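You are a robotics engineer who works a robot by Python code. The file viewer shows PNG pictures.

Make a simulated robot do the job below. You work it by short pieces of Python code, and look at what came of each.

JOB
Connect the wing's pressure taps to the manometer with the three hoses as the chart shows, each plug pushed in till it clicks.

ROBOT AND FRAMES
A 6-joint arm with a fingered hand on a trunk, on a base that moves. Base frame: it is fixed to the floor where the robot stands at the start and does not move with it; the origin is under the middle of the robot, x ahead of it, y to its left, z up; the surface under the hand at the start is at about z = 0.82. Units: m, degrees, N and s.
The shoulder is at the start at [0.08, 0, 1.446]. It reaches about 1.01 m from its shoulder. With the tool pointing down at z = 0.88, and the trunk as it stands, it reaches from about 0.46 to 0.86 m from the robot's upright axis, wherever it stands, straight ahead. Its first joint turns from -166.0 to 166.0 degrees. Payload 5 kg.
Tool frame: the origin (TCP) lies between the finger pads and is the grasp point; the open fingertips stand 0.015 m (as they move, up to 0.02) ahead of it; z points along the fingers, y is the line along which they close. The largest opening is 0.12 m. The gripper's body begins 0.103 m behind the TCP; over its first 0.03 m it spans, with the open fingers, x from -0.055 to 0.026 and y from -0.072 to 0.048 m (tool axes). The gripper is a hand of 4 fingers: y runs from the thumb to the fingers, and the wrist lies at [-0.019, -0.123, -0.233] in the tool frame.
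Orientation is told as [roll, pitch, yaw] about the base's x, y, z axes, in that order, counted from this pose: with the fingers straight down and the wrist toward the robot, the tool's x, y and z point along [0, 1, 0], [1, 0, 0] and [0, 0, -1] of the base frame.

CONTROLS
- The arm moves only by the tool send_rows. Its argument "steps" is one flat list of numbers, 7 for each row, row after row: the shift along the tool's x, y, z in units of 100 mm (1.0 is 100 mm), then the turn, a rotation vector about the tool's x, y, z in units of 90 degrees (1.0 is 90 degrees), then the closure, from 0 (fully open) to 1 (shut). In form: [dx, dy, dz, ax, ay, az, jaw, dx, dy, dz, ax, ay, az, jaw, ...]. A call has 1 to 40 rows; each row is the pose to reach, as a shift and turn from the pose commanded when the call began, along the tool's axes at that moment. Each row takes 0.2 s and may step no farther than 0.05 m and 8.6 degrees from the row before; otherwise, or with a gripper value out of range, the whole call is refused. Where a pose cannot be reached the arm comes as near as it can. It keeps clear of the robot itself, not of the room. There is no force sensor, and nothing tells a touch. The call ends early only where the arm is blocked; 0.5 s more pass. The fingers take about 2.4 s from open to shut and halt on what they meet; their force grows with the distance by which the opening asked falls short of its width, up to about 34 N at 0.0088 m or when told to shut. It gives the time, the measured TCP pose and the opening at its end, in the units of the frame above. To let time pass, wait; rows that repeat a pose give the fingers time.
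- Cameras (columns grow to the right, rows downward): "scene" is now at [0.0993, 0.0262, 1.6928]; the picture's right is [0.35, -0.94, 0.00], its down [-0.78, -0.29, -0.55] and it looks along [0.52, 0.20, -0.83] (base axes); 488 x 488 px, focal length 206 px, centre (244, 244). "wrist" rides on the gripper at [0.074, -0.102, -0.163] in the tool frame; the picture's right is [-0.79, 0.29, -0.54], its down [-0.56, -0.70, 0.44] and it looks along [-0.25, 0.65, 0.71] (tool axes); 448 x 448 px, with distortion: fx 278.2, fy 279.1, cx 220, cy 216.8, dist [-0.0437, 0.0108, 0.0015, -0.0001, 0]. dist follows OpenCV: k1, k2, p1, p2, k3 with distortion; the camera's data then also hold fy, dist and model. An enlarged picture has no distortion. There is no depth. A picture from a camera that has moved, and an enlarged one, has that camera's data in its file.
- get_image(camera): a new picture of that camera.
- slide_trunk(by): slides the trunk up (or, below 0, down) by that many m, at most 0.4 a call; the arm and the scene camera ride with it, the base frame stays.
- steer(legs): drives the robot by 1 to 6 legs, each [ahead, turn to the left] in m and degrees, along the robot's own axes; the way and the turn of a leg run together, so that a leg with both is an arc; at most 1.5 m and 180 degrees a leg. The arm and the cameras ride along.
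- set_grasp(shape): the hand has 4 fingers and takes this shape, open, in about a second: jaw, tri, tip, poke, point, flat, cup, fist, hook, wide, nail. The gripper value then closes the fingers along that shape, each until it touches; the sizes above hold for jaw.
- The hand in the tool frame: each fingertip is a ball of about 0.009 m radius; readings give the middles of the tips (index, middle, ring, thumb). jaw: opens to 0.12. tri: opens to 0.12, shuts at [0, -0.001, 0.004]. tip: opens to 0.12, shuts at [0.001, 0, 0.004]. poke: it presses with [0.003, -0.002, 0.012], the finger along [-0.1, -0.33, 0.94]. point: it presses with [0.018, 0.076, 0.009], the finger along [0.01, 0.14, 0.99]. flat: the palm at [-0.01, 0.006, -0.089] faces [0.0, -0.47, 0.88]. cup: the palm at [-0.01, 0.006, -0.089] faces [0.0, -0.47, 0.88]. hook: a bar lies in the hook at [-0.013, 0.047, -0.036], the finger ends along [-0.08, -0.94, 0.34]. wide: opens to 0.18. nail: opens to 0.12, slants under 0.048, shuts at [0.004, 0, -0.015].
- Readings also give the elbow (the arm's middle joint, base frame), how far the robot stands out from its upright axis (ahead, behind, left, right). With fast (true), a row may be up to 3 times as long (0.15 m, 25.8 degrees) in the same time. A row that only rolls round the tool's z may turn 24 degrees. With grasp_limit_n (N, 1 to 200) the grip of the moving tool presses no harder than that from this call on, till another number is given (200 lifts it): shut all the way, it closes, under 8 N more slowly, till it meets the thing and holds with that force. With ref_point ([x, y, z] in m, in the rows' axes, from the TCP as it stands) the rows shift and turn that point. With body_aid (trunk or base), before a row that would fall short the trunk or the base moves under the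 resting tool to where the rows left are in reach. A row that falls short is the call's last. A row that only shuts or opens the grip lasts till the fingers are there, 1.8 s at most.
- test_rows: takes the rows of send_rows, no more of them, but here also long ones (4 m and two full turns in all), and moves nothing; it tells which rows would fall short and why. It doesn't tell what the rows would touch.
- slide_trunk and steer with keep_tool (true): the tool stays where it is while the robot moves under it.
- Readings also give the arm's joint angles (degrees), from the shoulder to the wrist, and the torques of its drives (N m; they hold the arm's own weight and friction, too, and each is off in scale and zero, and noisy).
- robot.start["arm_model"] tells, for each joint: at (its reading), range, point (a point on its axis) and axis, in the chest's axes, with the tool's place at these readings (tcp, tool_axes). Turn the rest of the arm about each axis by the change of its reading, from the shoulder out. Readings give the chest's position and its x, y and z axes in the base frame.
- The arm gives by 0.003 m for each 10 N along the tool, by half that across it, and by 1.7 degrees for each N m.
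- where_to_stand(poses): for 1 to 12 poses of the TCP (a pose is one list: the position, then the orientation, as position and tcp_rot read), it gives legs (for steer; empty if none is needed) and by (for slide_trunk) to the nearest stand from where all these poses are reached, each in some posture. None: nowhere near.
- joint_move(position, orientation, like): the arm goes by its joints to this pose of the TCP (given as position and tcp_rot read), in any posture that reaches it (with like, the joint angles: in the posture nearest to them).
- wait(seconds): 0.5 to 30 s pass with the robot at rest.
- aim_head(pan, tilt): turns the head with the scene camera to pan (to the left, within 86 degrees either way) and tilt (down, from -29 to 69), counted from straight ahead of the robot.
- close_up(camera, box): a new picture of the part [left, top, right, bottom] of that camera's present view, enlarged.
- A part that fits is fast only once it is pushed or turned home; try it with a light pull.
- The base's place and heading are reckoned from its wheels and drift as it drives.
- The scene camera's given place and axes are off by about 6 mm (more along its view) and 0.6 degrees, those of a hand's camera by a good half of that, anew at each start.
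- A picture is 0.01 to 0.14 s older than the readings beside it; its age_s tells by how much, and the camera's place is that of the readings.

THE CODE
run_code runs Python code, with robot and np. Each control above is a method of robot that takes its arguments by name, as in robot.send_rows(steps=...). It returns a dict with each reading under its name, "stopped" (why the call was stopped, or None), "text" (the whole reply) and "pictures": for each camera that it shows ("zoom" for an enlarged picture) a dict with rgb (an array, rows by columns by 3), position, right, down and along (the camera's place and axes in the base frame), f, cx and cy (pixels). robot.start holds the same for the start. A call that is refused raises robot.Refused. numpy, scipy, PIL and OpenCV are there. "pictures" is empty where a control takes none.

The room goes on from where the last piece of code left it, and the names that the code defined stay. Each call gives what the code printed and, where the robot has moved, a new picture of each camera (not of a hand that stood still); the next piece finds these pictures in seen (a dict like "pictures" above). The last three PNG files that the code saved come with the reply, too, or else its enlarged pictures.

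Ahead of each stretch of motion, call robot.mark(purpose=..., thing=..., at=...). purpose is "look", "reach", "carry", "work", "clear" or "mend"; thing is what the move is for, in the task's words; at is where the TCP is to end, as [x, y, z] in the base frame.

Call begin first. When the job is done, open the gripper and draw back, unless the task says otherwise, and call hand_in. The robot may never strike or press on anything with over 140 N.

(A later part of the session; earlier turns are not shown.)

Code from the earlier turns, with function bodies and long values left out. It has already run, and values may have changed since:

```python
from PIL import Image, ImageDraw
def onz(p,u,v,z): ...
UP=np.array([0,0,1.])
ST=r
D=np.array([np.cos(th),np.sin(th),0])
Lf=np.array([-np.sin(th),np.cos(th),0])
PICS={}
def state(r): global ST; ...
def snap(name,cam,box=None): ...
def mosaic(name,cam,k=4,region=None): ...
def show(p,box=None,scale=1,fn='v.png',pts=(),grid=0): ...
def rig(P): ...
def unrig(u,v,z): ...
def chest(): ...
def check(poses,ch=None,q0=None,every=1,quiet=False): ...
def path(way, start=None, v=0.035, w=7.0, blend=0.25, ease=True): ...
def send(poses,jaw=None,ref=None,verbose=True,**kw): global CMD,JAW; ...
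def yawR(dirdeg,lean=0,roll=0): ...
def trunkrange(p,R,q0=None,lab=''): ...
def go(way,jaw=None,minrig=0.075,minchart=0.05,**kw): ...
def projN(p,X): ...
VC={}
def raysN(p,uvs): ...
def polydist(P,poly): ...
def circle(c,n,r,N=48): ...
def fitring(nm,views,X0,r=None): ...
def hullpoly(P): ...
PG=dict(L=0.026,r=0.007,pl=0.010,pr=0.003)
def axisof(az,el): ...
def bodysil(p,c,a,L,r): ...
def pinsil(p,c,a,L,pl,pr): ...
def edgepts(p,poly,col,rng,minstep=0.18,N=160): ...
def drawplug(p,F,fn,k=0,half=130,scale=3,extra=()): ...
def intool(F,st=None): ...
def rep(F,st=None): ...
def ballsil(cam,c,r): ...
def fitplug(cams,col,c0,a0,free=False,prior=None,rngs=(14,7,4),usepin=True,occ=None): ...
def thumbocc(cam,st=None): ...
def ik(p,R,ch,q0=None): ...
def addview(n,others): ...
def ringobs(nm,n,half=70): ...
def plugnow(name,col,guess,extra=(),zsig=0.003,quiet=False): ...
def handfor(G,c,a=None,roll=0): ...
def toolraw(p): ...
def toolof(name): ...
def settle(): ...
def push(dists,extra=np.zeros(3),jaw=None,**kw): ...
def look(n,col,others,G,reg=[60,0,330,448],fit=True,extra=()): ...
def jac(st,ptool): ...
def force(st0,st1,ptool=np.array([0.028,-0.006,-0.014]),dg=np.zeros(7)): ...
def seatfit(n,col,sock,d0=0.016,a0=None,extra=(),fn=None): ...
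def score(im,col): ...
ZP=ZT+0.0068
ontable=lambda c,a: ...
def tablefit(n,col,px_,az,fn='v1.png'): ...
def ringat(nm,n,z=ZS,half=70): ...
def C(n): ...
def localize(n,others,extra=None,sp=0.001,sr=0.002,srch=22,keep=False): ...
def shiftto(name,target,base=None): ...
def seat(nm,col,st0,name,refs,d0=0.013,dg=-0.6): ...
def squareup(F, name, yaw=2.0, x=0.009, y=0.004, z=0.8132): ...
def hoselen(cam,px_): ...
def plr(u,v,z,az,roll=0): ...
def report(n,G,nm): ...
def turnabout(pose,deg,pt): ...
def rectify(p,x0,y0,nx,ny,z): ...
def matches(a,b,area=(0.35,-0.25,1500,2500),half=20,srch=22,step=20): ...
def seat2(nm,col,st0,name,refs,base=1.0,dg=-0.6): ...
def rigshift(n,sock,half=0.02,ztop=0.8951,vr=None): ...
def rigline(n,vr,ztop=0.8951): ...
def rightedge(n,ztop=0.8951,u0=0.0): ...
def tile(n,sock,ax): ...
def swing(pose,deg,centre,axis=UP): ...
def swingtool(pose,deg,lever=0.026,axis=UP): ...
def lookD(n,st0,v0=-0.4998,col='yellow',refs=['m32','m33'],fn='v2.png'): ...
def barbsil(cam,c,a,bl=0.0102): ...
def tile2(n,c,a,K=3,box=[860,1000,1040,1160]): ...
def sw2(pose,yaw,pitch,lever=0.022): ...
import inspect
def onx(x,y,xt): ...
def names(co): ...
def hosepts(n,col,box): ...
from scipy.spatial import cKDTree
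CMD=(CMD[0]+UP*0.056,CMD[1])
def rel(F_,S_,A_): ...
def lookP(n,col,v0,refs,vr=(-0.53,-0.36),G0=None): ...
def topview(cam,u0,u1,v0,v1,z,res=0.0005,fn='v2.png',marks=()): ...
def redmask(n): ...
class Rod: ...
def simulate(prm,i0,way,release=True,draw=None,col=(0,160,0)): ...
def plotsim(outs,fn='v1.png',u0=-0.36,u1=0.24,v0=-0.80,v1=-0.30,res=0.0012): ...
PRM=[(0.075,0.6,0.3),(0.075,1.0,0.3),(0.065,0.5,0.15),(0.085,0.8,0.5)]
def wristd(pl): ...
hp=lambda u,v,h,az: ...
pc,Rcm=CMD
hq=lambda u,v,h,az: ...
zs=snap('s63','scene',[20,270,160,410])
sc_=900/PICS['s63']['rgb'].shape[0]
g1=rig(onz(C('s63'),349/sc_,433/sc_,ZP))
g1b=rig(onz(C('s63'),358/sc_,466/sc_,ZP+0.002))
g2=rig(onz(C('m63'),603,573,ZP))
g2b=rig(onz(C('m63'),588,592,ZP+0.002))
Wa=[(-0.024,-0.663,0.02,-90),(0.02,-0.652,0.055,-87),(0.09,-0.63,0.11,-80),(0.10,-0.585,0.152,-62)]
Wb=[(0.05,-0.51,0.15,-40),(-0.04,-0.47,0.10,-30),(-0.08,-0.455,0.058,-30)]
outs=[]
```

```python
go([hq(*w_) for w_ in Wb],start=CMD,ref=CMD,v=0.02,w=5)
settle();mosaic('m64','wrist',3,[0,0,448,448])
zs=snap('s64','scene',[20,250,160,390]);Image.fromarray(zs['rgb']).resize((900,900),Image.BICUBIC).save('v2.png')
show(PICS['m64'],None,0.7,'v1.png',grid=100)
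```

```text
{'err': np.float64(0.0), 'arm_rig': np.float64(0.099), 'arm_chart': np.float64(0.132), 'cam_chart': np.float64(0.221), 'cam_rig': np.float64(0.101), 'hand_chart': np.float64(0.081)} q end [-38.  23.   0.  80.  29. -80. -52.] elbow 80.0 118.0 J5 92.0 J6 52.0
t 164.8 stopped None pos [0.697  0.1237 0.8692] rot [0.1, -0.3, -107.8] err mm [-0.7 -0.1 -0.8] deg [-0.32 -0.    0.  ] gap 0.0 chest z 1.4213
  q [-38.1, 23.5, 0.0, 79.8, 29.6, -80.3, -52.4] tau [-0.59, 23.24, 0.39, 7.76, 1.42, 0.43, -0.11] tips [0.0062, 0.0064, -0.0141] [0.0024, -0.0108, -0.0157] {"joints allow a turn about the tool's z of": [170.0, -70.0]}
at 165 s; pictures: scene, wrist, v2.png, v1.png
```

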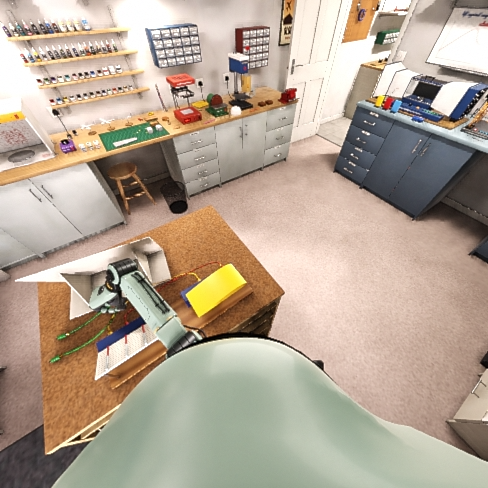

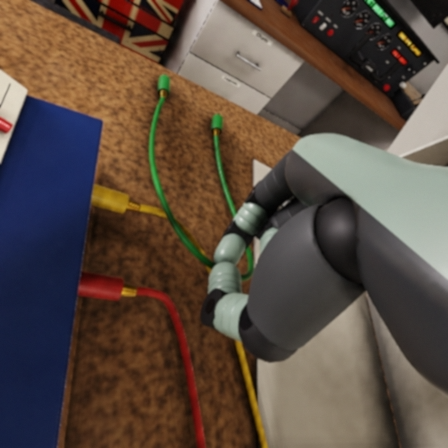

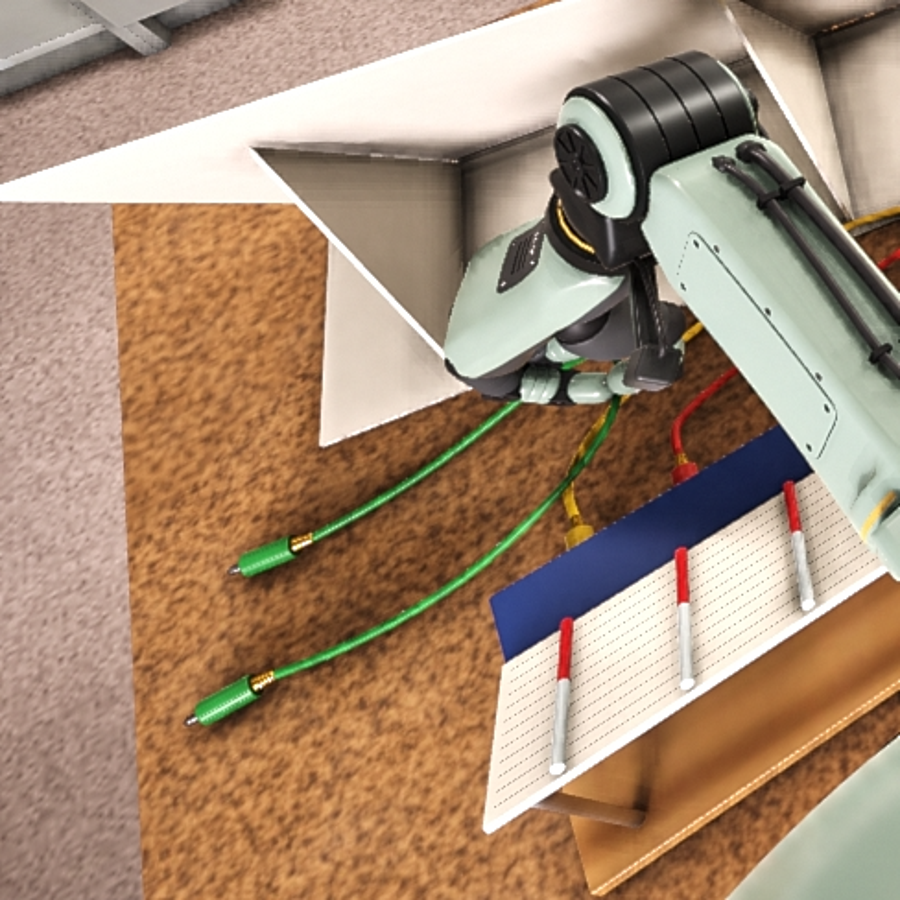

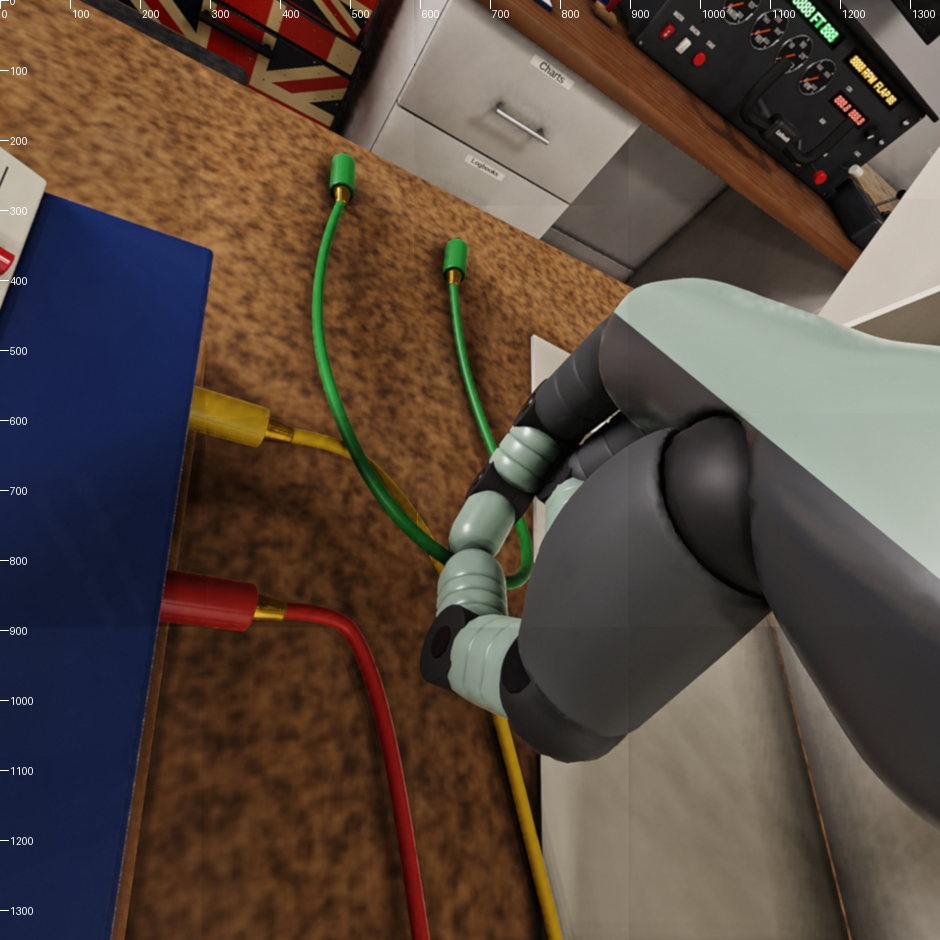

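```python
pc,Rcm=CMD
t1=(pc+Lf*0.007-UP*0.003,Rcm);t2=(pc+Lf*0.012-UP*0.005,Rcm)
send([t1,t2],ref=CMD)
robot.mark(purpose='clear',thing='green hose',at=[float(x) for x in t2[0]+UP*0.03])
send([t2,(t2[0]+UP*0.012,Rcm),(t2[0]+UP*0.03-Lf*0.008,Rcm)],[0.86,0.82,0.79],ref=CMD)
settle();mosaic('m65','wrist',4,[0,0,330,448]);localize('m65',['m31','m32','m33','m44','m53','m60'],sp=0.002,sr=0.004)
zs=snap('s65','scene',[30,280,130,380]);VC['s65']=VC['s63'].copy();localize('s65',['m31','m32','m33','m44','m53','m60'],sp=0.006,sr=0.01,keep=True)
topview(C('s65'),-0.22,0.08,-0.78,-0.38,ZP,res=0.0004,fn='v2.png')
show(PICS['m65'],[0,0,1320,1792],0.55,'v1.png',grid=100)
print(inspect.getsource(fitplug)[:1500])
```

```text
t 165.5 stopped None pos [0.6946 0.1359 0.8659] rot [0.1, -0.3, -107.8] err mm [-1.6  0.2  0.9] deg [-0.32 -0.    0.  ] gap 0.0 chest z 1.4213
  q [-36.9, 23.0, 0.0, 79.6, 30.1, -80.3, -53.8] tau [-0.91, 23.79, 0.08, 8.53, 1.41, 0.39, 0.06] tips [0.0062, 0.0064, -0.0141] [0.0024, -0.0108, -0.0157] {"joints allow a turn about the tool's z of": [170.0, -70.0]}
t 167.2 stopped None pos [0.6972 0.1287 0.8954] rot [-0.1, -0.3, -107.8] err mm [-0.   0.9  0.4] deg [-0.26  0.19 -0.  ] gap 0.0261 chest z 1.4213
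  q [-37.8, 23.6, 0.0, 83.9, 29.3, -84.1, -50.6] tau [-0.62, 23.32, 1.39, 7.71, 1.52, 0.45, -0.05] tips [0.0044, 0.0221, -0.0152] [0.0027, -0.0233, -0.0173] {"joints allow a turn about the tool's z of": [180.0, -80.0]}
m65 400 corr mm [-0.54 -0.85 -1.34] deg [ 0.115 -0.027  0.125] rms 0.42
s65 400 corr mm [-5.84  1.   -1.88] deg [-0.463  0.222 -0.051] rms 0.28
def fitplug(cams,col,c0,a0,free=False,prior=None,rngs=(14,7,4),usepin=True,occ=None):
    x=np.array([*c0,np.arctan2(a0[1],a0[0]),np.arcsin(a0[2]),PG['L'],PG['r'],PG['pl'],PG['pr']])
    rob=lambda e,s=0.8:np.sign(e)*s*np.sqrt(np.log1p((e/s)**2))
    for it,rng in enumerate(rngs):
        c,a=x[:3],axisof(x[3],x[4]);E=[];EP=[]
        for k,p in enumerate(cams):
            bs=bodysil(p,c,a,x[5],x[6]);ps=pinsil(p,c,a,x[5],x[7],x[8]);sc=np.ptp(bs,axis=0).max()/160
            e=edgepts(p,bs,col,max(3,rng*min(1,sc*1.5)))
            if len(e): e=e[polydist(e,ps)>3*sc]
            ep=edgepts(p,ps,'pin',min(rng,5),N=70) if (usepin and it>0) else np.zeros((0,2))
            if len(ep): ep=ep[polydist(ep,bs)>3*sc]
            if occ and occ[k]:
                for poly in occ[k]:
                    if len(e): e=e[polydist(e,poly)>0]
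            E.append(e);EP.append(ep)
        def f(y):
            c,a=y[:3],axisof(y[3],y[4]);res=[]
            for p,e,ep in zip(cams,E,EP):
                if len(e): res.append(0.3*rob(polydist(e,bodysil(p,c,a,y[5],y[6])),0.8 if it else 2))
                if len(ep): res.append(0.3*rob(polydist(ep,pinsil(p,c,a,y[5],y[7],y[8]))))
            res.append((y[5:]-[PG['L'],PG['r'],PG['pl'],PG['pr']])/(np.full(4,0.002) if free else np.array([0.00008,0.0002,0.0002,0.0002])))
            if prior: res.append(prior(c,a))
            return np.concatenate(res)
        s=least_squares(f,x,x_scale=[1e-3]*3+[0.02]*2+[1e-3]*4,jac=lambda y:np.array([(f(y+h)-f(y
at 167 s; pictures: scene, wrist, v2.png, v1.png
```

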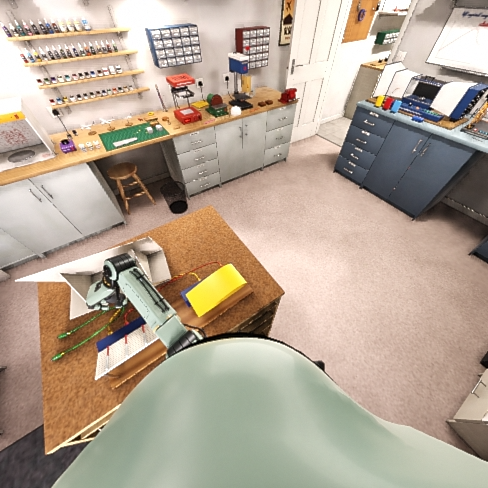

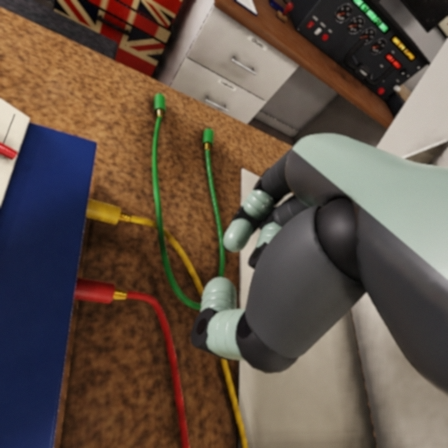

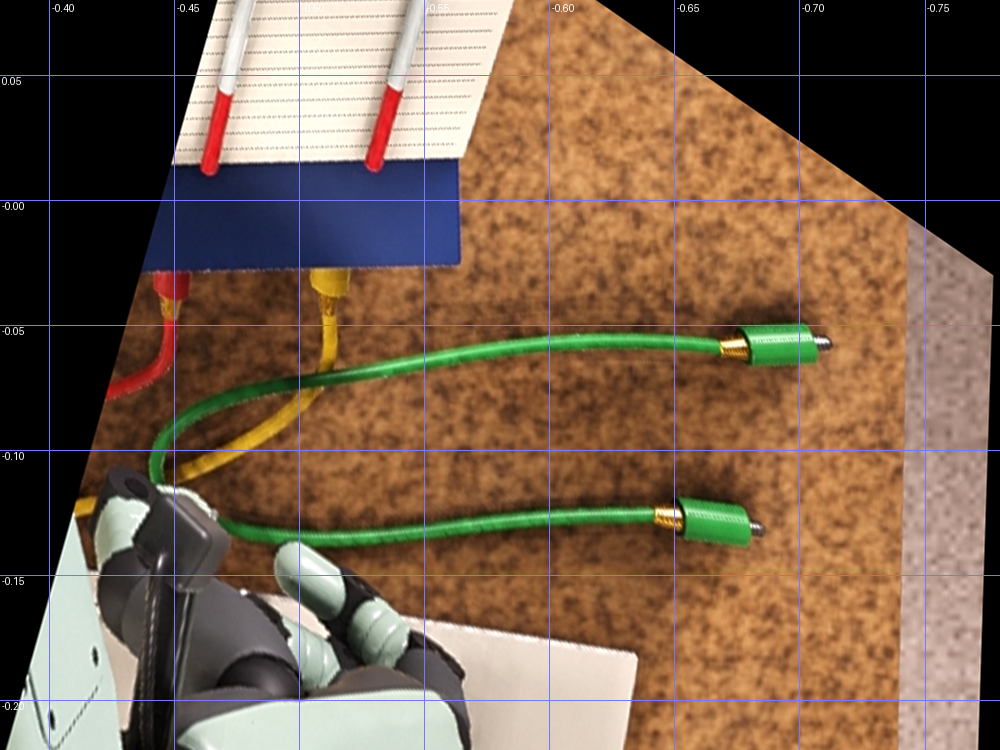

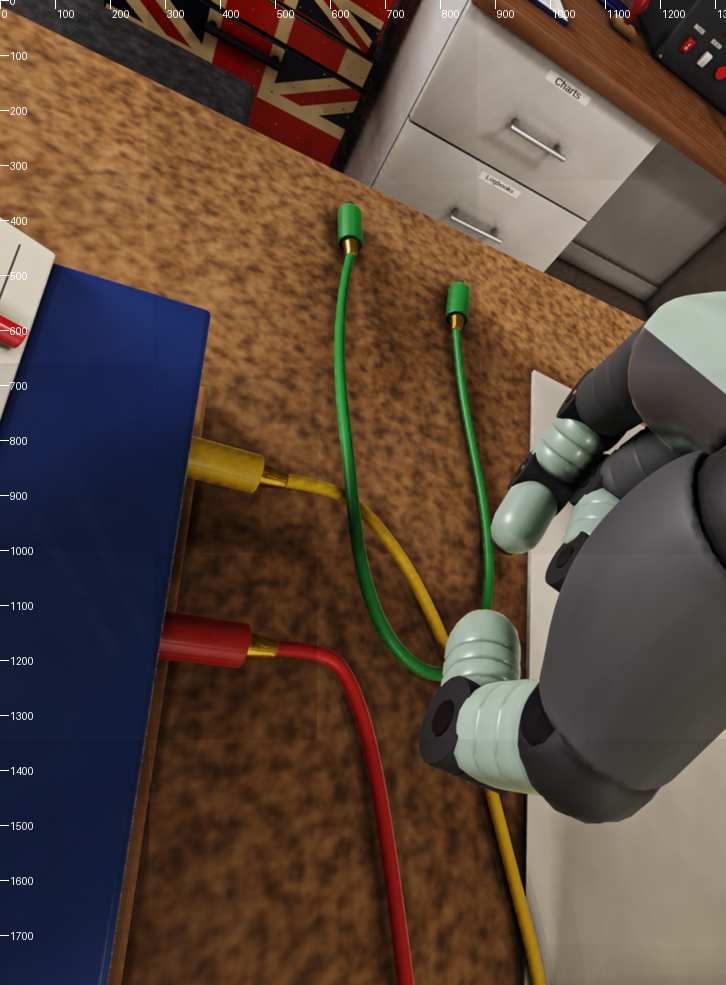

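```python
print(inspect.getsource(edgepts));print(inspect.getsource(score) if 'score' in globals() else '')
PG['r']=0.007
FG2=fitplug([C('s65')],'green',unrig(-0.058,-0.693,ZP),axisof(np.radians(7.2-88),0),prior=ontable)
FG1=fitplug([C('s65')],'green',unrig(-0.128,-0.667,ZP),axisof(np.radians(7.2-98),0),prior=ontable)
for F_ in (FG2,FG1): print((rig(F_['c'])*1000).round(1),np.degrees(np.arctan2(F_['a']@Lf,F_['a']@D)).round(1),F_['n'],F_['med'],F_['g'])
drawplug(C('s65'),FG2,'v1.png',half=45,scale=8)
Rg=yawR(7.2-88+6);Pg=FG2['c']-Rg@np.array([0.009,0.003,0]);Pg[2]=0.8145
trunkrange(Pg,Rg,ST['joint angles'],'G2')
for roll_ in (0,6):
  for y_ in (0,-8):
    trunkrange(unrig(-0.045,-0.06,0.8475),yawR(8.4+y_,0,roll_),ST['joint angles'],'TOP pre r%d y%d'%(roll_,y_))
    trunkrange(unrig(-0.022,-0.06,0.8475),yawR(8.4+y_,0,roll_),ST['joint angles'],'TOP in  r%d y%d'%(roll_,y_))
```

```text
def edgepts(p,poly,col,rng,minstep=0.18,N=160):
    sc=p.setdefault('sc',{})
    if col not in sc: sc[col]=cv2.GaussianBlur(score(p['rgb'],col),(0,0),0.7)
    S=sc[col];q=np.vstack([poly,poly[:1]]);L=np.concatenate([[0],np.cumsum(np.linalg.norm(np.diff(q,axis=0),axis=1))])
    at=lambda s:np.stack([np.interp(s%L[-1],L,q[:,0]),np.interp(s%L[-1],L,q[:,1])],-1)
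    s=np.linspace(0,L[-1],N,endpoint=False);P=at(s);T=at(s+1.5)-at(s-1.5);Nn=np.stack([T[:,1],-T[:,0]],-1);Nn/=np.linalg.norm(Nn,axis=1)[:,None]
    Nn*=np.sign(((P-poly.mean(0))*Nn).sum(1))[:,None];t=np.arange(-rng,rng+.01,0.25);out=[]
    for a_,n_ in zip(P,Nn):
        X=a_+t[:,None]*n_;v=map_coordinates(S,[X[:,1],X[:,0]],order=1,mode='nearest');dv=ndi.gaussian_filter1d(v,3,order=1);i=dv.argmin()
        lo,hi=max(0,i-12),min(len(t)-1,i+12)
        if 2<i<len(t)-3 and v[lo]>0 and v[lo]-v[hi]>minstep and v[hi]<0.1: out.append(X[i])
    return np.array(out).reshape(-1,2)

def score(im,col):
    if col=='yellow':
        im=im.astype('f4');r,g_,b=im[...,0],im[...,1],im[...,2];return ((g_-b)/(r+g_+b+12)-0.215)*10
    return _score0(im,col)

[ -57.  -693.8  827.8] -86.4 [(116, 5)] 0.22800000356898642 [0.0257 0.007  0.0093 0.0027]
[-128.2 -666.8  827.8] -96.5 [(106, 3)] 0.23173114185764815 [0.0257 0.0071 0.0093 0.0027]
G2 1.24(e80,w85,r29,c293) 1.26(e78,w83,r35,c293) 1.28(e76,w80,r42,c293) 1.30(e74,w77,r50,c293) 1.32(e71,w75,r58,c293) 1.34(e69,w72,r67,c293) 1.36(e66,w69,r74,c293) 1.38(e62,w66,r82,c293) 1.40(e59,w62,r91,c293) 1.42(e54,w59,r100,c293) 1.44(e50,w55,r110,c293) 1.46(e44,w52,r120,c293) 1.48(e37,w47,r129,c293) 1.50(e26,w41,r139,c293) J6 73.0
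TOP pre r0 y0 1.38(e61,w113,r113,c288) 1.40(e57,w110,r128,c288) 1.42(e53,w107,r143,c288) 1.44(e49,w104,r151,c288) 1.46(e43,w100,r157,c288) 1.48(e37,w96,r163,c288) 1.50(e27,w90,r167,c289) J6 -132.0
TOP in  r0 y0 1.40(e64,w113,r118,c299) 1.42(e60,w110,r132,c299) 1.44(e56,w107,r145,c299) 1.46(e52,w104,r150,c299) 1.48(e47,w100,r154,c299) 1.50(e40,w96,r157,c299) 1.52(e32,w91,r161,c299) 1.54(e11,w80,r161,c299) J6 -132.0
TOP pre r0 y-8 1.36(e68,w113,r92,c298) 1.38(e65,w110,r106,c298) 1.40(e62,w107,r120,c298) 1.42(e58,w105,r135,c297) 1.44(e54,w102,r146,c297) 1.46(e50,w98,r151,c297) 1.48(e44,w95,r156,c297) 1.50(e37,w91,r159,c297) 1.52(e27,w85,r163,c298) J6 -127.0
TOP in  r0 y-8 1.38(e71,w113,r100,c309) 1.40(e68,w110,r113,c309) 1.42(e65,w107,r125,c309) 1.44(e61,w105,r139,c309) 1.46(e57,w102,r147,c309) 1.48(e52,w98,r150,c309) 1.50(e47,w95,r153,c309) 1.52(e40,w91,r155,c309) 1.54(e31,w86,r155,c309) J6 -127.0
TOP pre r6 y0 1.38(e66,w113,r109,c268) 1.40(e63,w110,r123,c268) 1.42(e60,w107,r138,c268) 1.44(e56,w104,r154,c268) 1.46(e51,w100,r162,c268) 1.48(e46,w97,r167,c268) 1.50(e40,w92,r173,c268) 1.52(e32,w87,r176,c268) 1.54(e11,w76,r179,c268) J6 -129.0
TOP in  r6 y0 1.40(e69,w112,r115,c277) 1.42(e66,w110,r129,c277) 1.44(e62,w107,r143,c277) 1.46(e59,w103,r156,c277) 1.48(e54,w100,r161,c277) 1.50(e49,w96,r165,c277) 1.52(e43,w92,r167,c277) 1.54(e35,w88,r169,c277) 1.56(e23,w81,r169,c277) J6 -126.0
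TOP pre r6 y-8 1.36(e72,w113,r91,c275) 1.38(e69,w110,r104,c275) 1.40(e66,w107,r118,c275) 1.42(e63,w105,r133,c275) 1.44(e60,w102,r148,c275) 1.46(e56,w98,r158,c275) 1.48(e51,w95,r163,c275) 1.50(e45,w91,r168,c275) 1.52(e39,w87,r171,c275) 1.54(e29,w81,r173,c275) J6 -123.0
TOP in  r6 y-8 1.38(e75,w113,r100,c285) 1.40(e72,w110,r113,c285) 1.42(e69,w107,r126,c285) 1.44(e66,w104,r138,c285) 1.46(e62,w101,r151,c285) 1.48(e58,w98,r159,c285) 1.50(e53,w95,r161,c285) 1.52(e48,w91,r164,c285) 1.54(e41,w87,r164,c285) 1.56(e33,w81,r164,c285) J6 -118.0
at 167 s; pictures: v1.png
```

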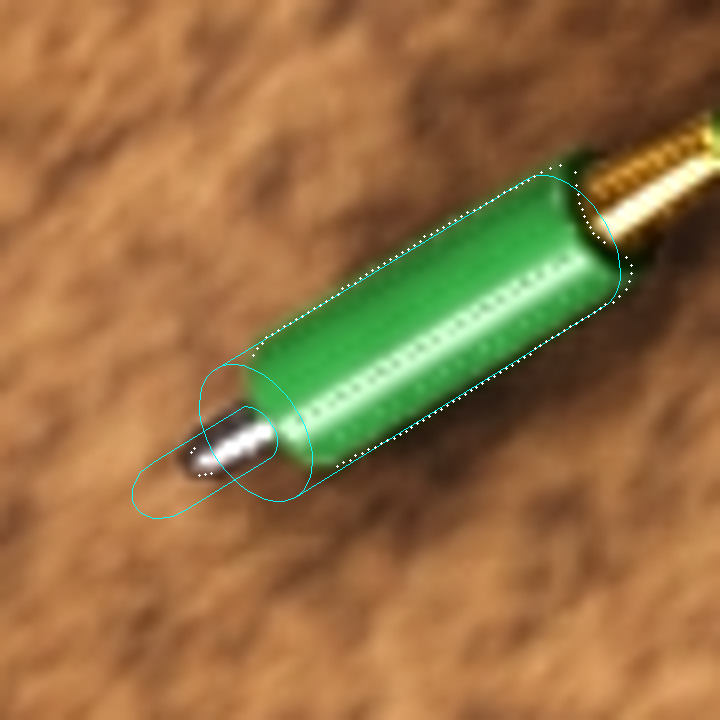

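```python
Rg=yawR(7.2-86.5+5);Pg=FG2['c']-FG2['a']*0.002-Rg@np.array([0.009,0.003,0]);Pg[2]=0.8145
robot.mark(purpose='reach',thing='first green plug',at=[float(x) for x in Pg])
go([(unrig(-0.07,-0.56,0.905),yawR(7.2-55)),(Pg+UP*0.055+Lf*0.02,yawR(7.2-78)),(Pg+UP*0.028+Lf*0.004,Rg)],jaw=0.78,start=CMD,ref=CMD,v=0.03,w=7)
settle();mosaic('m66','wrist',4,[60,60,330,448]);localize('m66',['m60','m61','m53','m44','m65'],sp=0.002,sr=0.004)
F=tablefit('m66','green',tuple(projN(C('m66'),FG2['c']-FG2['a']*0.002)[0]),7.2-86.5,fn='v1.png')
Fx=fitplug([C('m66'),C('s65')],'green',F['c'],F['a'],occ=[[thumbocc(C('m66'))],None]);print(rig(Fx['c'])*1000,np.degrees([np.arctan2(Fx['a']@Lf,Fx['a']@D),np.arcsin(Fx['a'][2])]),Fx['n'],Fx['med'])
```

```text
{'err': np.float64(0.0), 'arm_rig': np.float64(0.106), 'arm_chart': np.float64(0.146), 'cam_chart': np.float64(0.222), 'cam_rig': np.float64(0.117), 'hand_chart': np.float64(0.074)} q end [-72.  31.   0.  62. -24. -64.  42.] elbow 62.0 88.0 J5 83.0 J6 47.0
t 169.8 stopped None pos [ 0.7553 -0.0958  0.8449] rot [0.1, -0.1, -164.1] err mm [1.4 0.2 2.4] deg [-0.12  0.07  0.2 ] gap 0.0261 chest z 1.4213
  q [-71.8, 31.1, 0.0, 63.2, -23.4, -64.9, 41.1] tau [-1.34, 26.26, 0.59, 8.48, -1.06, 0.71, -0.11] tips [0.0044, 0.0221, -0.0152] [0.0027, -0.0233, -0.0173] {"joints allow a turn about the tool's z of": [40.0, -90.0]}
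m66 400 corr mm [ 0.22 -1.19 -1.68] deg [-0.12  -0.064  0.018] rms 0.43
world [ 0.753  -0.1072  0.8278] az -80.9 | tool mm [11.8  5.4 16.3] yaw/pitch [ 6.9 -0.5] [(99, 48)] 0.48 [25.7   6.87  9.28  2.6 ] tool z 0.8441
Traceback (most recent call last):
  File "code127", line 6, in <module>
    Fx=fitplug([C('m66'),C('s65')],'green',F['c'],F['a'],occ=[[thumbocc(C('m66'))],None]);print(rig(Fx['c'])*1000,np.degrees([np.arctan2(Fx['a']@Lf,Fx['a']@D),np.arcsin(Fx['a'][2])]),Fx['n'],Fx['med'])
  File "code29", line 15, in fitplug
    if len(e): e=e[polydist(e,poly)>0]
                   ~~~~~~~~^^^^^^^^
  File "code23", line 18, in polydist
    area=np.sum(a[:,0]*b[:,1]-a[:,1]*b[:,0]);sg=-np.sign(area)*np.sign(ab[i,0]*dv[k,i,1]-ab[i,1]*dv[k,i,0])
                ~^^^^^
TypeError: list indices must be integers or slices, not tuple
at 170 s; pictures: scene, wrist, v1.png
```

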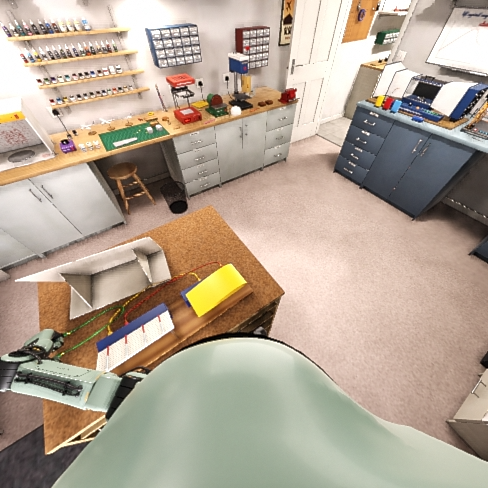

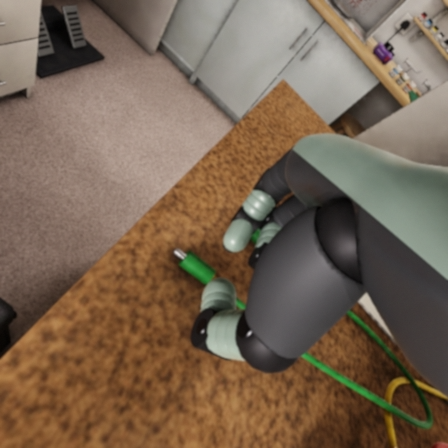

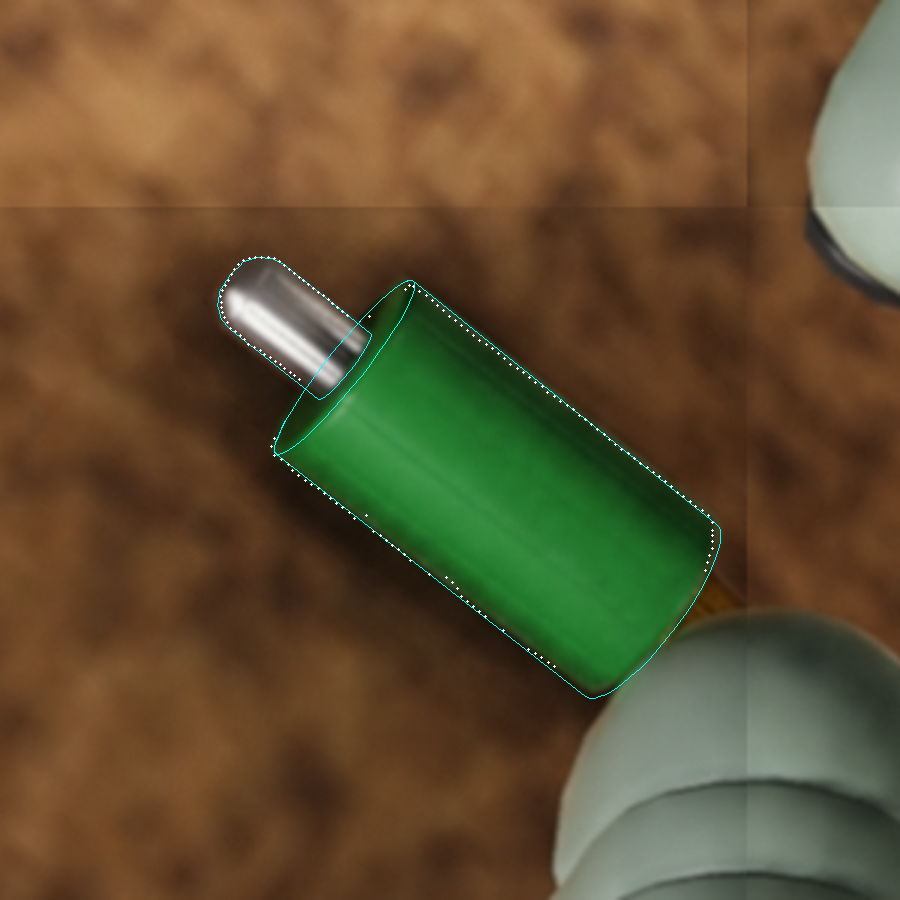

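```python
tg=squareup(F,'m66',yaw=5.0,x=0.009,y=0.003,z=0.8132)
tg=(tg[0]+UP*0.0005,tg[1])
go([(tg[0]+UP*0.012,tg[1]),tg],start=CMD,ref=CMD,v=0.012,w=3)
settle();mosaic('m67','wrist',4,[60,100,330,400]);localize('m67',['m60','m66'],sp=0.002,sr=0.004)
F1=tablefit('m67','green',tuple(projN(C('m67'),F['c'])[0]),-81,fn='v1.png')
```

```text
{'err': np.float64(0.0), 'arm_rig': np.float64(0.1), 'arm_chart': np.float64(0.29), 'cam_chart': np.float64(0.315), 'cam_rig': np.float64(0.155), 'hand_chart': np.float64(0.17)} q end [-72.  33.   0.  54. -26. -59.  47.] elbow 54.0 61.0 J5 64.0 J6 47.0
t 171.0 stopped None pos [ 0.7535 -0.0993  0.8148] rot [0.0, 0.1, -166.0] err mm [0.8 0.1 2.7] deg [-0.08 -0.08  0.16] gap 0.0261 chest z 1.4213
  q [-72.3, 32.9, 0.0, 55.0, -25.7, -60.2, 46.4] tau [-1.08, 27.2, 0.4, 8.26, -1.19, 0.62, -0.05] tips [0.0044, 0.0221, -0.0152] [0.0027, -0.0233, -0.0173] {"joints allow a turn about the tool's z of": [30.0, -80.0]}
m67 400 corr mm [ 0.31 -0.15 -1.38] deg [ 0.062 -0.08   0.083] rms 0.47
world [ 0.7533 -0.1073  0.8278] az -82.5 | tool mm [  8.6   2.5 -14.1] yaw/pitch [ 6.7 -0.6] [(71, 46)] 0.67 [25.68  6.9   9.21  2.55] tool z 0.8137
at 171 s; pictures: scene, wrist, v1.png
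```

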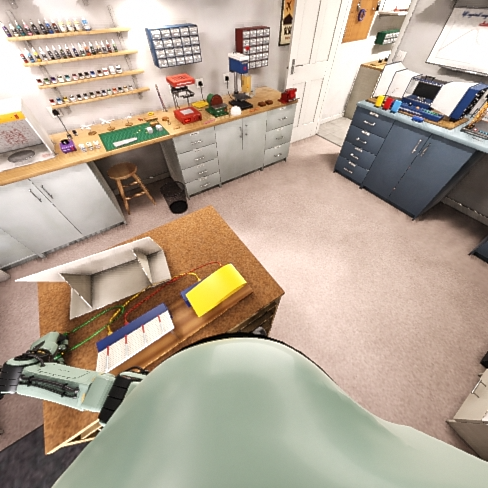

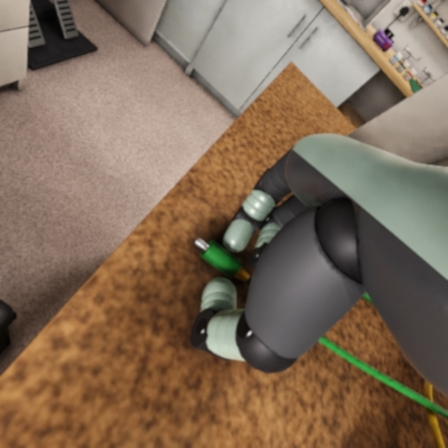

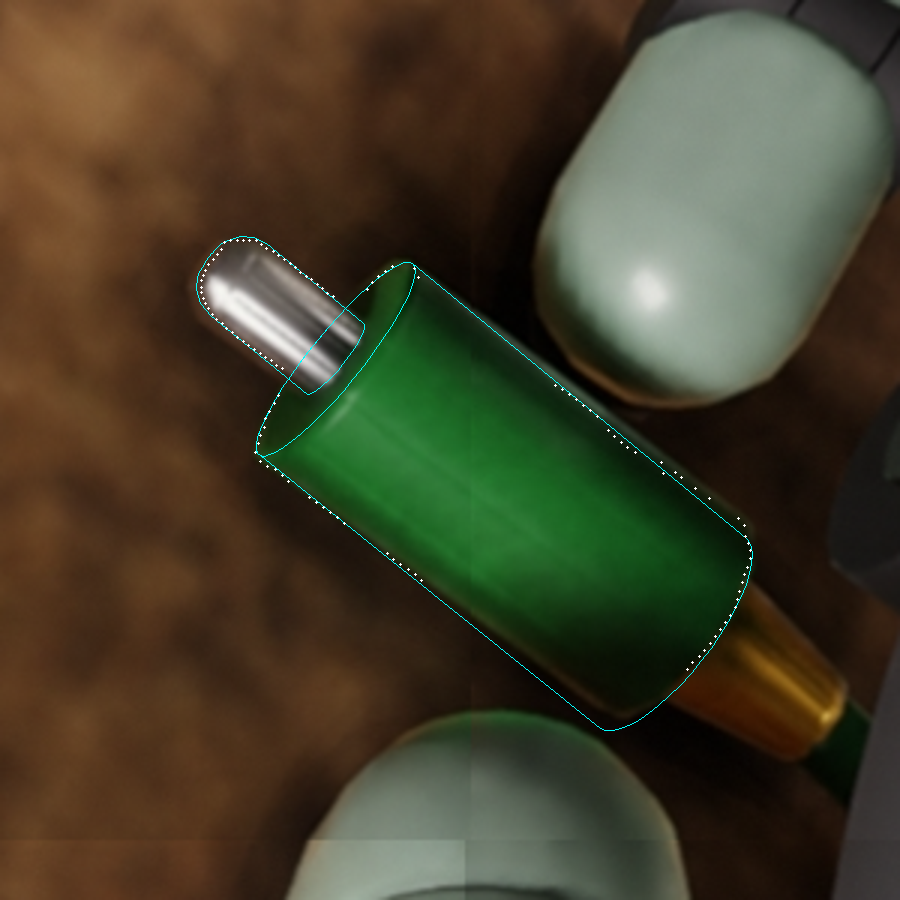

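```python
pc,Rcm=CMD
t1=(pc+Rcm@np.array([-0.0003,-0.0005,0.0003]),Rcm)
send([t1,t1],[0.80,1.0],ref=CMD,grasp_limit_n=5)
send([t1,t1],[1.0,1.0],ref=CMD,grasp_limit_n=24)
settle();mosaic('m68','wrist',4,[60,100,330,400]);localize('m68',['m66','m67'])
F2=plugnow('m68','green',(np.array([0.009,-0.001,-0.014]),axisof(np.radians(-2),0)));drawplug(C('m68'),F2,'v1.png',half=150)
```

```text
t 172.7 stopped None pos [ 0.7536 -0.0993  0.8147] rot [0.0, 0.1, -166.0] err mm [ 0.5 -0.3  2.9] deg [-0.08 -0.08  0.16] gap 0.0086 chest z 1.4213
  q [-72.3, 32.8, 0.0, 55.0, -25.7, -60.2, 46.4] tau [-1.17, 27.47, 0.82, 8.48, -1.05, 0.6, -0.1] tips [0.0053, 0.0111, -0.0148] [0.0028, -0.0169, -0.0176] {"joints allow a turn about the tool's z of": [30.0, -80.0]}
t 173.6 stopped None pos [ 0.7536 -0.0994  0.8149] rot [0.0, 0.1, -166.0] err mm [ 0.5 -0.4  3.1] deg [-0.08 -0.08  0.16] gap 0.0053 chest z 1.4213
  q [-72.3, 32.8, 0.0, 55.1, -25.7, -60.2, 46.4] tau [-0.85, 27.0, 0.74, 8.5, -1.04, 0.6, -0.07] tips [0.0078, 0.0099, -0.0137] [0.0021, -0.0148, -0.0165] {"joints allow a turn about the tool's z of": [30.0, -80.0]}
m68 400 corr mm [ 0.27 -0.15 -1.5 ] deg [ 0.033 -0.068  0.077] rms 0.52
plug rig mm [ -53.1 -689.2  826.3] az/el [-75.4   3.4] | tool mm [  8.5  -1.9 -12.6] yaw/pitch [-7.7 -3.3] [(48, 34)] 0.5 [25.7   7.01  9.28  2.63]
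at 174 s; pictures: scene, wrist, v1.png
```

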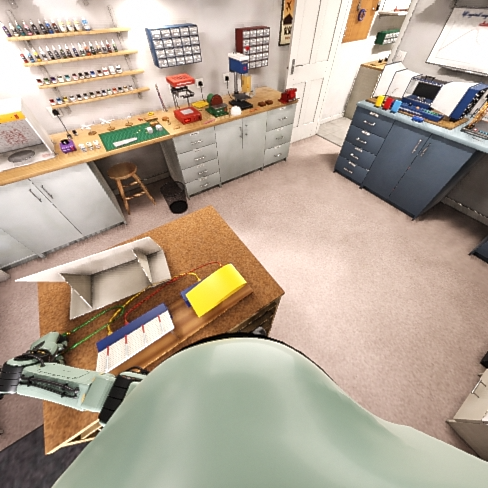

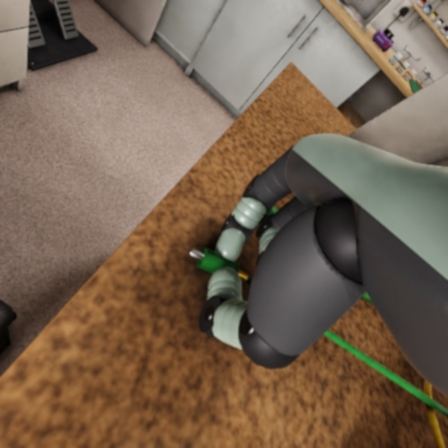

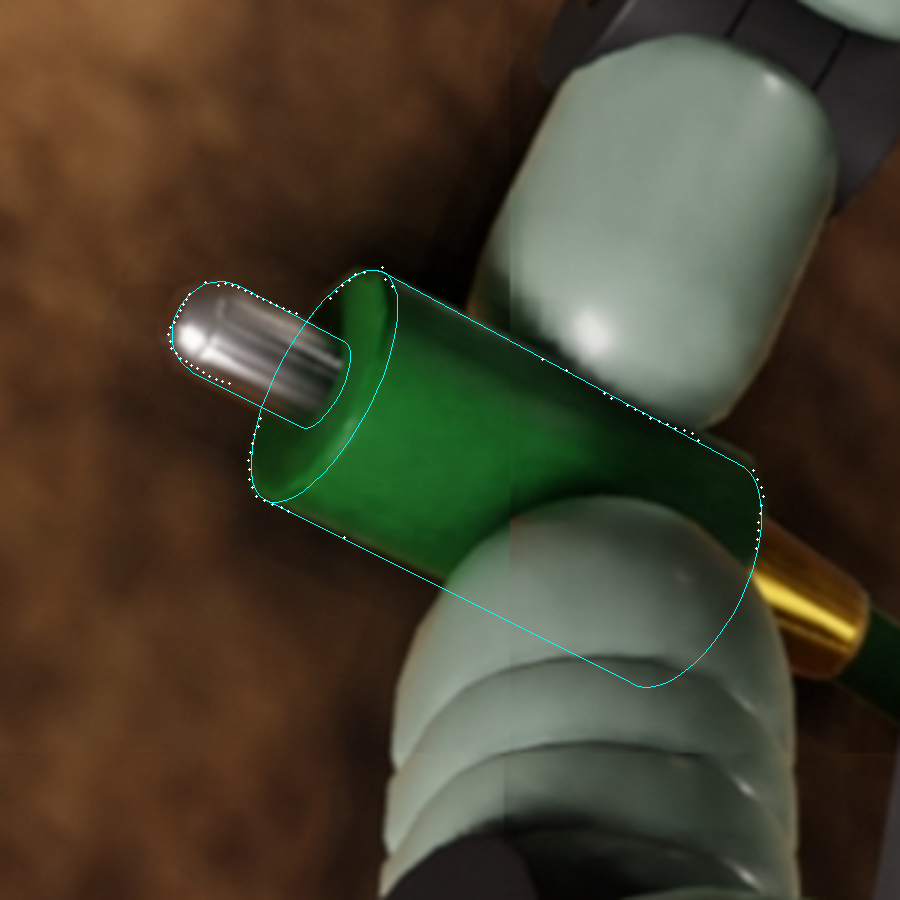

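```python
YH=np.array([(0.01,-0.5,.041),(-0.026,-0.497,.041),(-0.05,-0.492,.038),(-0.07,-0.48,.034),(-0.09,-0.455,.028),(-0.105,-0.42,.02),(-0.12,-0.33,.012),(-0.115,-0.23,.02),(-0.09,-0.146,.035),(-0.057,-0.122,.038),(0,-0.12,.041)])
RH=np.array([(0.009,-0.44,.041),(-0.03,-0.438,.041),(-0.055,-0.43,.038),(-0.07,-0.38,.034),(-0.085,-0.25,.032),(-0.085,-0.08,.038),(-0.06,-0.015,.04),(-0.035,-0.002,.041),(0,0,.041)])
def dens(P):
    S=np.r_[0,np.cumsum(np.linalg.norm(np.diff(P[:,:2],axis=0),axis=1))];t=np.linspace(0,S[-1],200);return np.array([np.interp(t,S,P[:,i]) for i in range(3)]).T
HH=np.vstack([dens(YH),dens(RH)]);HT=cKDTree(HH[:,:2])
def ground(x):
    d,i=HT.query(x[:,:2]);g=np.clip(HH[i,2]+0.0026-np.maximum(d-0.008,0)*3,0,1);return g
GP2=[(-0.052,-0.702),(-0.058,-0.666),(-0.056,-0.61),(-0.060,-0.55),(-0.062,-0.49),(-0.068,-0.45),(-0.095,-0.43),(-0.122,-0.45),(-0.134,-0.50),(-0.131,-0.56),(-0.126,-0.61),(-0.126,-0.644),(-0.130,-0.68)]
def carry(prm,way,pts=GP2,end=0,x0=None,other=None):
    rd=Rod(pts,*prm)
    if x0 is not None: rd.x=x0.copy()
    else: rd.x[:,2]+=np.interp(np.arange(48),[0,4,16,24,36,47],[0,0,0.04,0.035,0,0])
    ids=[0,1,2] if end==0 else [47,46,45];oth=dict(other or {})
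    for i in range(5): rd.step({**{j:rd.x[j].copy() for j in ids},**oth},ground=ground)
    c=rd.x[ids[1]].copy();az0=np.degrees(np.arctan2(*(rd.x[ids[0]]-rd.x[ids[2]])[[1,0]]));curp=np.r_[c,az0];out=[rd.x.copy()];allx=[]
    for w_ in way:
        w_=np.array(w_,float);n=int(max(np.linalg.norm(w_[:3]-curp[:3])/0.004,abs(w_[3]-curp[3])/2.5))+1
        for k in range(1,n+1):
            q=curp+(w_-curp)*k/n;t=np.array([np.cos(np.radians(q[3])),np.sin(np.radians(q[3])),0])*rd.h
            rd.step({ids[0]:q[:3]+t,ids[1]:q[:3],ids[2]:q[:3]-t,**oth},its=14,ground=ground);allx.append(rd.x.copy())
        curp=w_;out.append(rd.x.copy())
    return rd,out,np.array(allx)
C1=[(-0.055,-0.68,0.07,-75),(-0.04,-0.60,0.10,-40),(-0.04,-0.48,0.10,-5),(-0.04,-0.35,0.10,10),(-0.04,-0.20,0.10,10),(-0.04,-0.06,0.08,5),(-0.03,-0.06,0.041,0)]
C2=[(-0.055,-0.68,0.09,-75),(-0.03,-0.60,0.16,-45),(-0.02,-0.48,0.18,-15),(-0.02,-0.35,0.18,5),(-0.03,-0.20,0.15,10),(-0.04,-0.06,0.09,5),(-0.03,-0.06,0.041,0)]
outs=[]
for W_ in (C1,C2):
  for prm in PRM:
    rd,out,allx=carry(prm,W_);outs.append(out);A_=allx.reshape(-1,3);near=A_[(np.abs(A_[:,1]+0.285)<0.012)]
    print(prm,'G1',rd.plug(1),'umin',A_[:,0].min().round(3),'umin at left gusset',near[near[:,0].argmin()].round(3))
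plotsim(outs,v1=0.05,res=0.0019)
```

```text
(0.075, 0.6, 0.3) G1 [-124, -543, 6, -92, 0] umin -0.19 umin at left gusset [-0.153 -0.296  0.035]
(0.075, 1.0, 0.3) G1 [-122, -546, 6, -93, -1] umin -0.191 umin at left gusset [-0.15  -0.296  0.035]
(0.065, 0.5, 0.15) G1 [-123, -543, 7, -92, 1] umin -0.168 umin at left gusset [-0.139 -0.296  0.07 ]
(0.085, 0.8, 0.5) G1 [-123, -545, 6, -92, -1] umin -0.164 umin at left gusset [-0.155 -0.297  0.038]
(0.075, 0.6, 0.3) G1 [-121, -539, 6, -92, 0] umin -0.143 umin at left gusset [-0.113 -0.292  0.021]
(0.075, 1.0, 0.3) G1 [-119, -542, 6, -93, -1] umin -0.14 umin at left gusset [-0.111 -0.296  0.091]
(0.065, 0.5, 0.15) G1 [-120, -539, 7, -93, 0] umin -0.146 umin at left gusset [-0.109 -0.293  0.018]
(0.085, 0.8, 0.5) G1 [-121, -543, 6, -92, -2] umin -0.141 umin at left gusset [-0.115 -0.296  0.108]
at 174 s; pictures: v1.png
```

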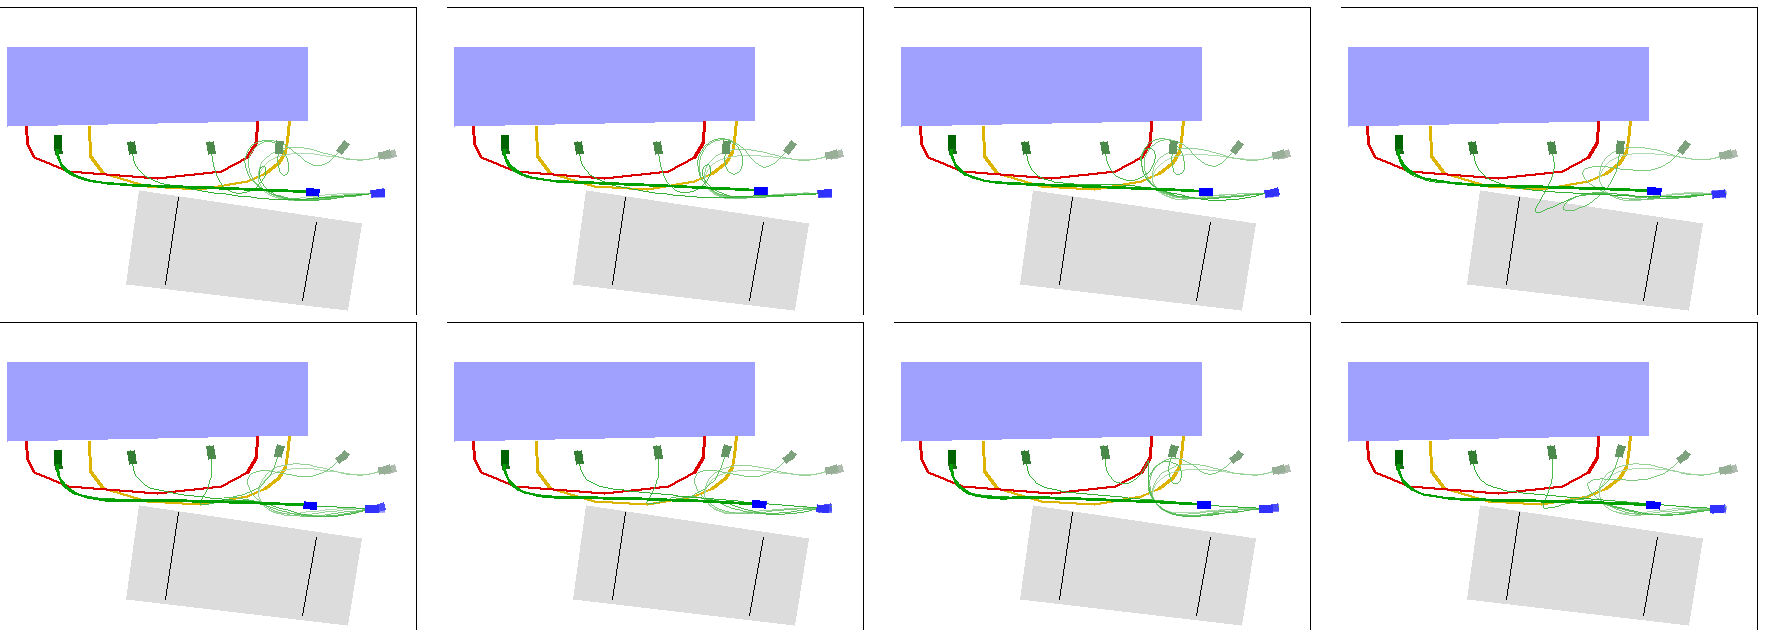

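```python
pc,Rcm=CMD
hg=lambda u,v,h,az,roll=0:(unrig(u,v,0.821+h-0.014)-yawR(7.2+az)[:,0]*0.009,yawR(7.2+az,0,roll))
Wt=[hg(-0.035,-0.60,0.155,-50),hg(-0.022,-0.48,0.175,-22),hg(-0.022,-0.35,0.175,-5),hg(-0.032,-0.20,0.145,0,3),hg(-0.05,-0.075,0.095,-4,6),hg(-0.052,-0.06,0.075,-6,6)]
ch_=list(chest());ch_[2]+=0.075
ps=path(Wt,start=(pc+UP*0.097,Rcm),v=0.03,w=5.5);W,Q=check(ps,ch_);print(len(ps))
if W['err']<0.3 and np.abs(Q[:,5]).max()<113:
    robot.mark(purpose='carry',thing='first green plug to the TOP tap',at=[float(x) for x in Wt[-1][0]])
    send([(pc+UP*d,Rcm) for d in (0.005,0.013,0.022)],ref=CMD)
    r=robot.slide_trunk(by=0.075);state(r);print(r['position'],r['chest position'],r['stopped'],r['finger_gap']);CMD=(CMD[0]+UP*0.075,CMD[1])
    go(Wt[:3],start=CMD,ref=CMD,v=0.03,w=5.5)
    zs=snap('s69','scene',[20,210,220,410]);Image.fromarray(zs['rgb']).resize((1000,1000),Image.BICUBIC).save('v2.png')
```

```text
{'err': np.float64(0.0), 'arm_rig': np.float64(0.178), 'arm_chart': np.float64(0.173), 'cam_chart': np.float64(0.213), 'cam_rig': np.float64(0.12), 'hand_chart': np.float64(0.067)} q end [  -1.   36.    0.   50.   29.  -96. -109.] elbow 50.0 93.0 J5 109.0 J6 109.0
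28
t 174.6 stopped None pos [ 0.752  -0.098   0.8363] rot [0.0, 0.0, -166.0] err mm [-1.1  1.   2.5] deg [-0.1   0.02  0.16] gap 0.005 chest z 1.4213
  q [-72.2, 32.3, 0.0, 59.6, -24.8, -63.7, 44.4] tau [-0.74, 27.14, 0.65, 8.94, -1.08, 0.67, -0.12] tips [0.0078, 0.0099, -0.0137] [0.0021, -0.0148, -0.0165] {"joints allow a turn about the tool's z of": [40.0, -90.0]}
[0.7525, -0.0984, 0.911] [1.2995, 0.3956, 1.4966] None 0.0054
{'err': np.float64(0.0), 'arm_rig': np.float64(0.179), 'arm_chart': np.float64(0.18), 'cam_chart': np.float64(0.227), 'cam_rig': np.float64(0.176), 'hand_chart': np.float64(0.096)} q end [ -27.   21.    0.   89.   38. -103.  -73.] elbow 61.0 93.0 J5 103.0 J6 73.0
t 179.8 stopped None pos [0.7359 0.2347 0.9841] rot [0.2, -0.4, -87.5] err mm [-1.   1.   2.1] deg [-0.39 -0.22  0.3 ] gap 0.0059 chest z 1.4966
  q [-26.4, 21.6, 0.0, 89.1, 38.5, -103.7, -73.5] tau [-1.25, 22.02, 0.86, 7.12, 1.57, 0.03, -0.06] tips [0.0068, 0.0095, -0.0152] [0.0062, -0.0156, -0.0175] {"joints allow a turn about the tool's z of": [160.0, -20.0]}
at 180 s; pictures: scene, wrist, v2.png
```

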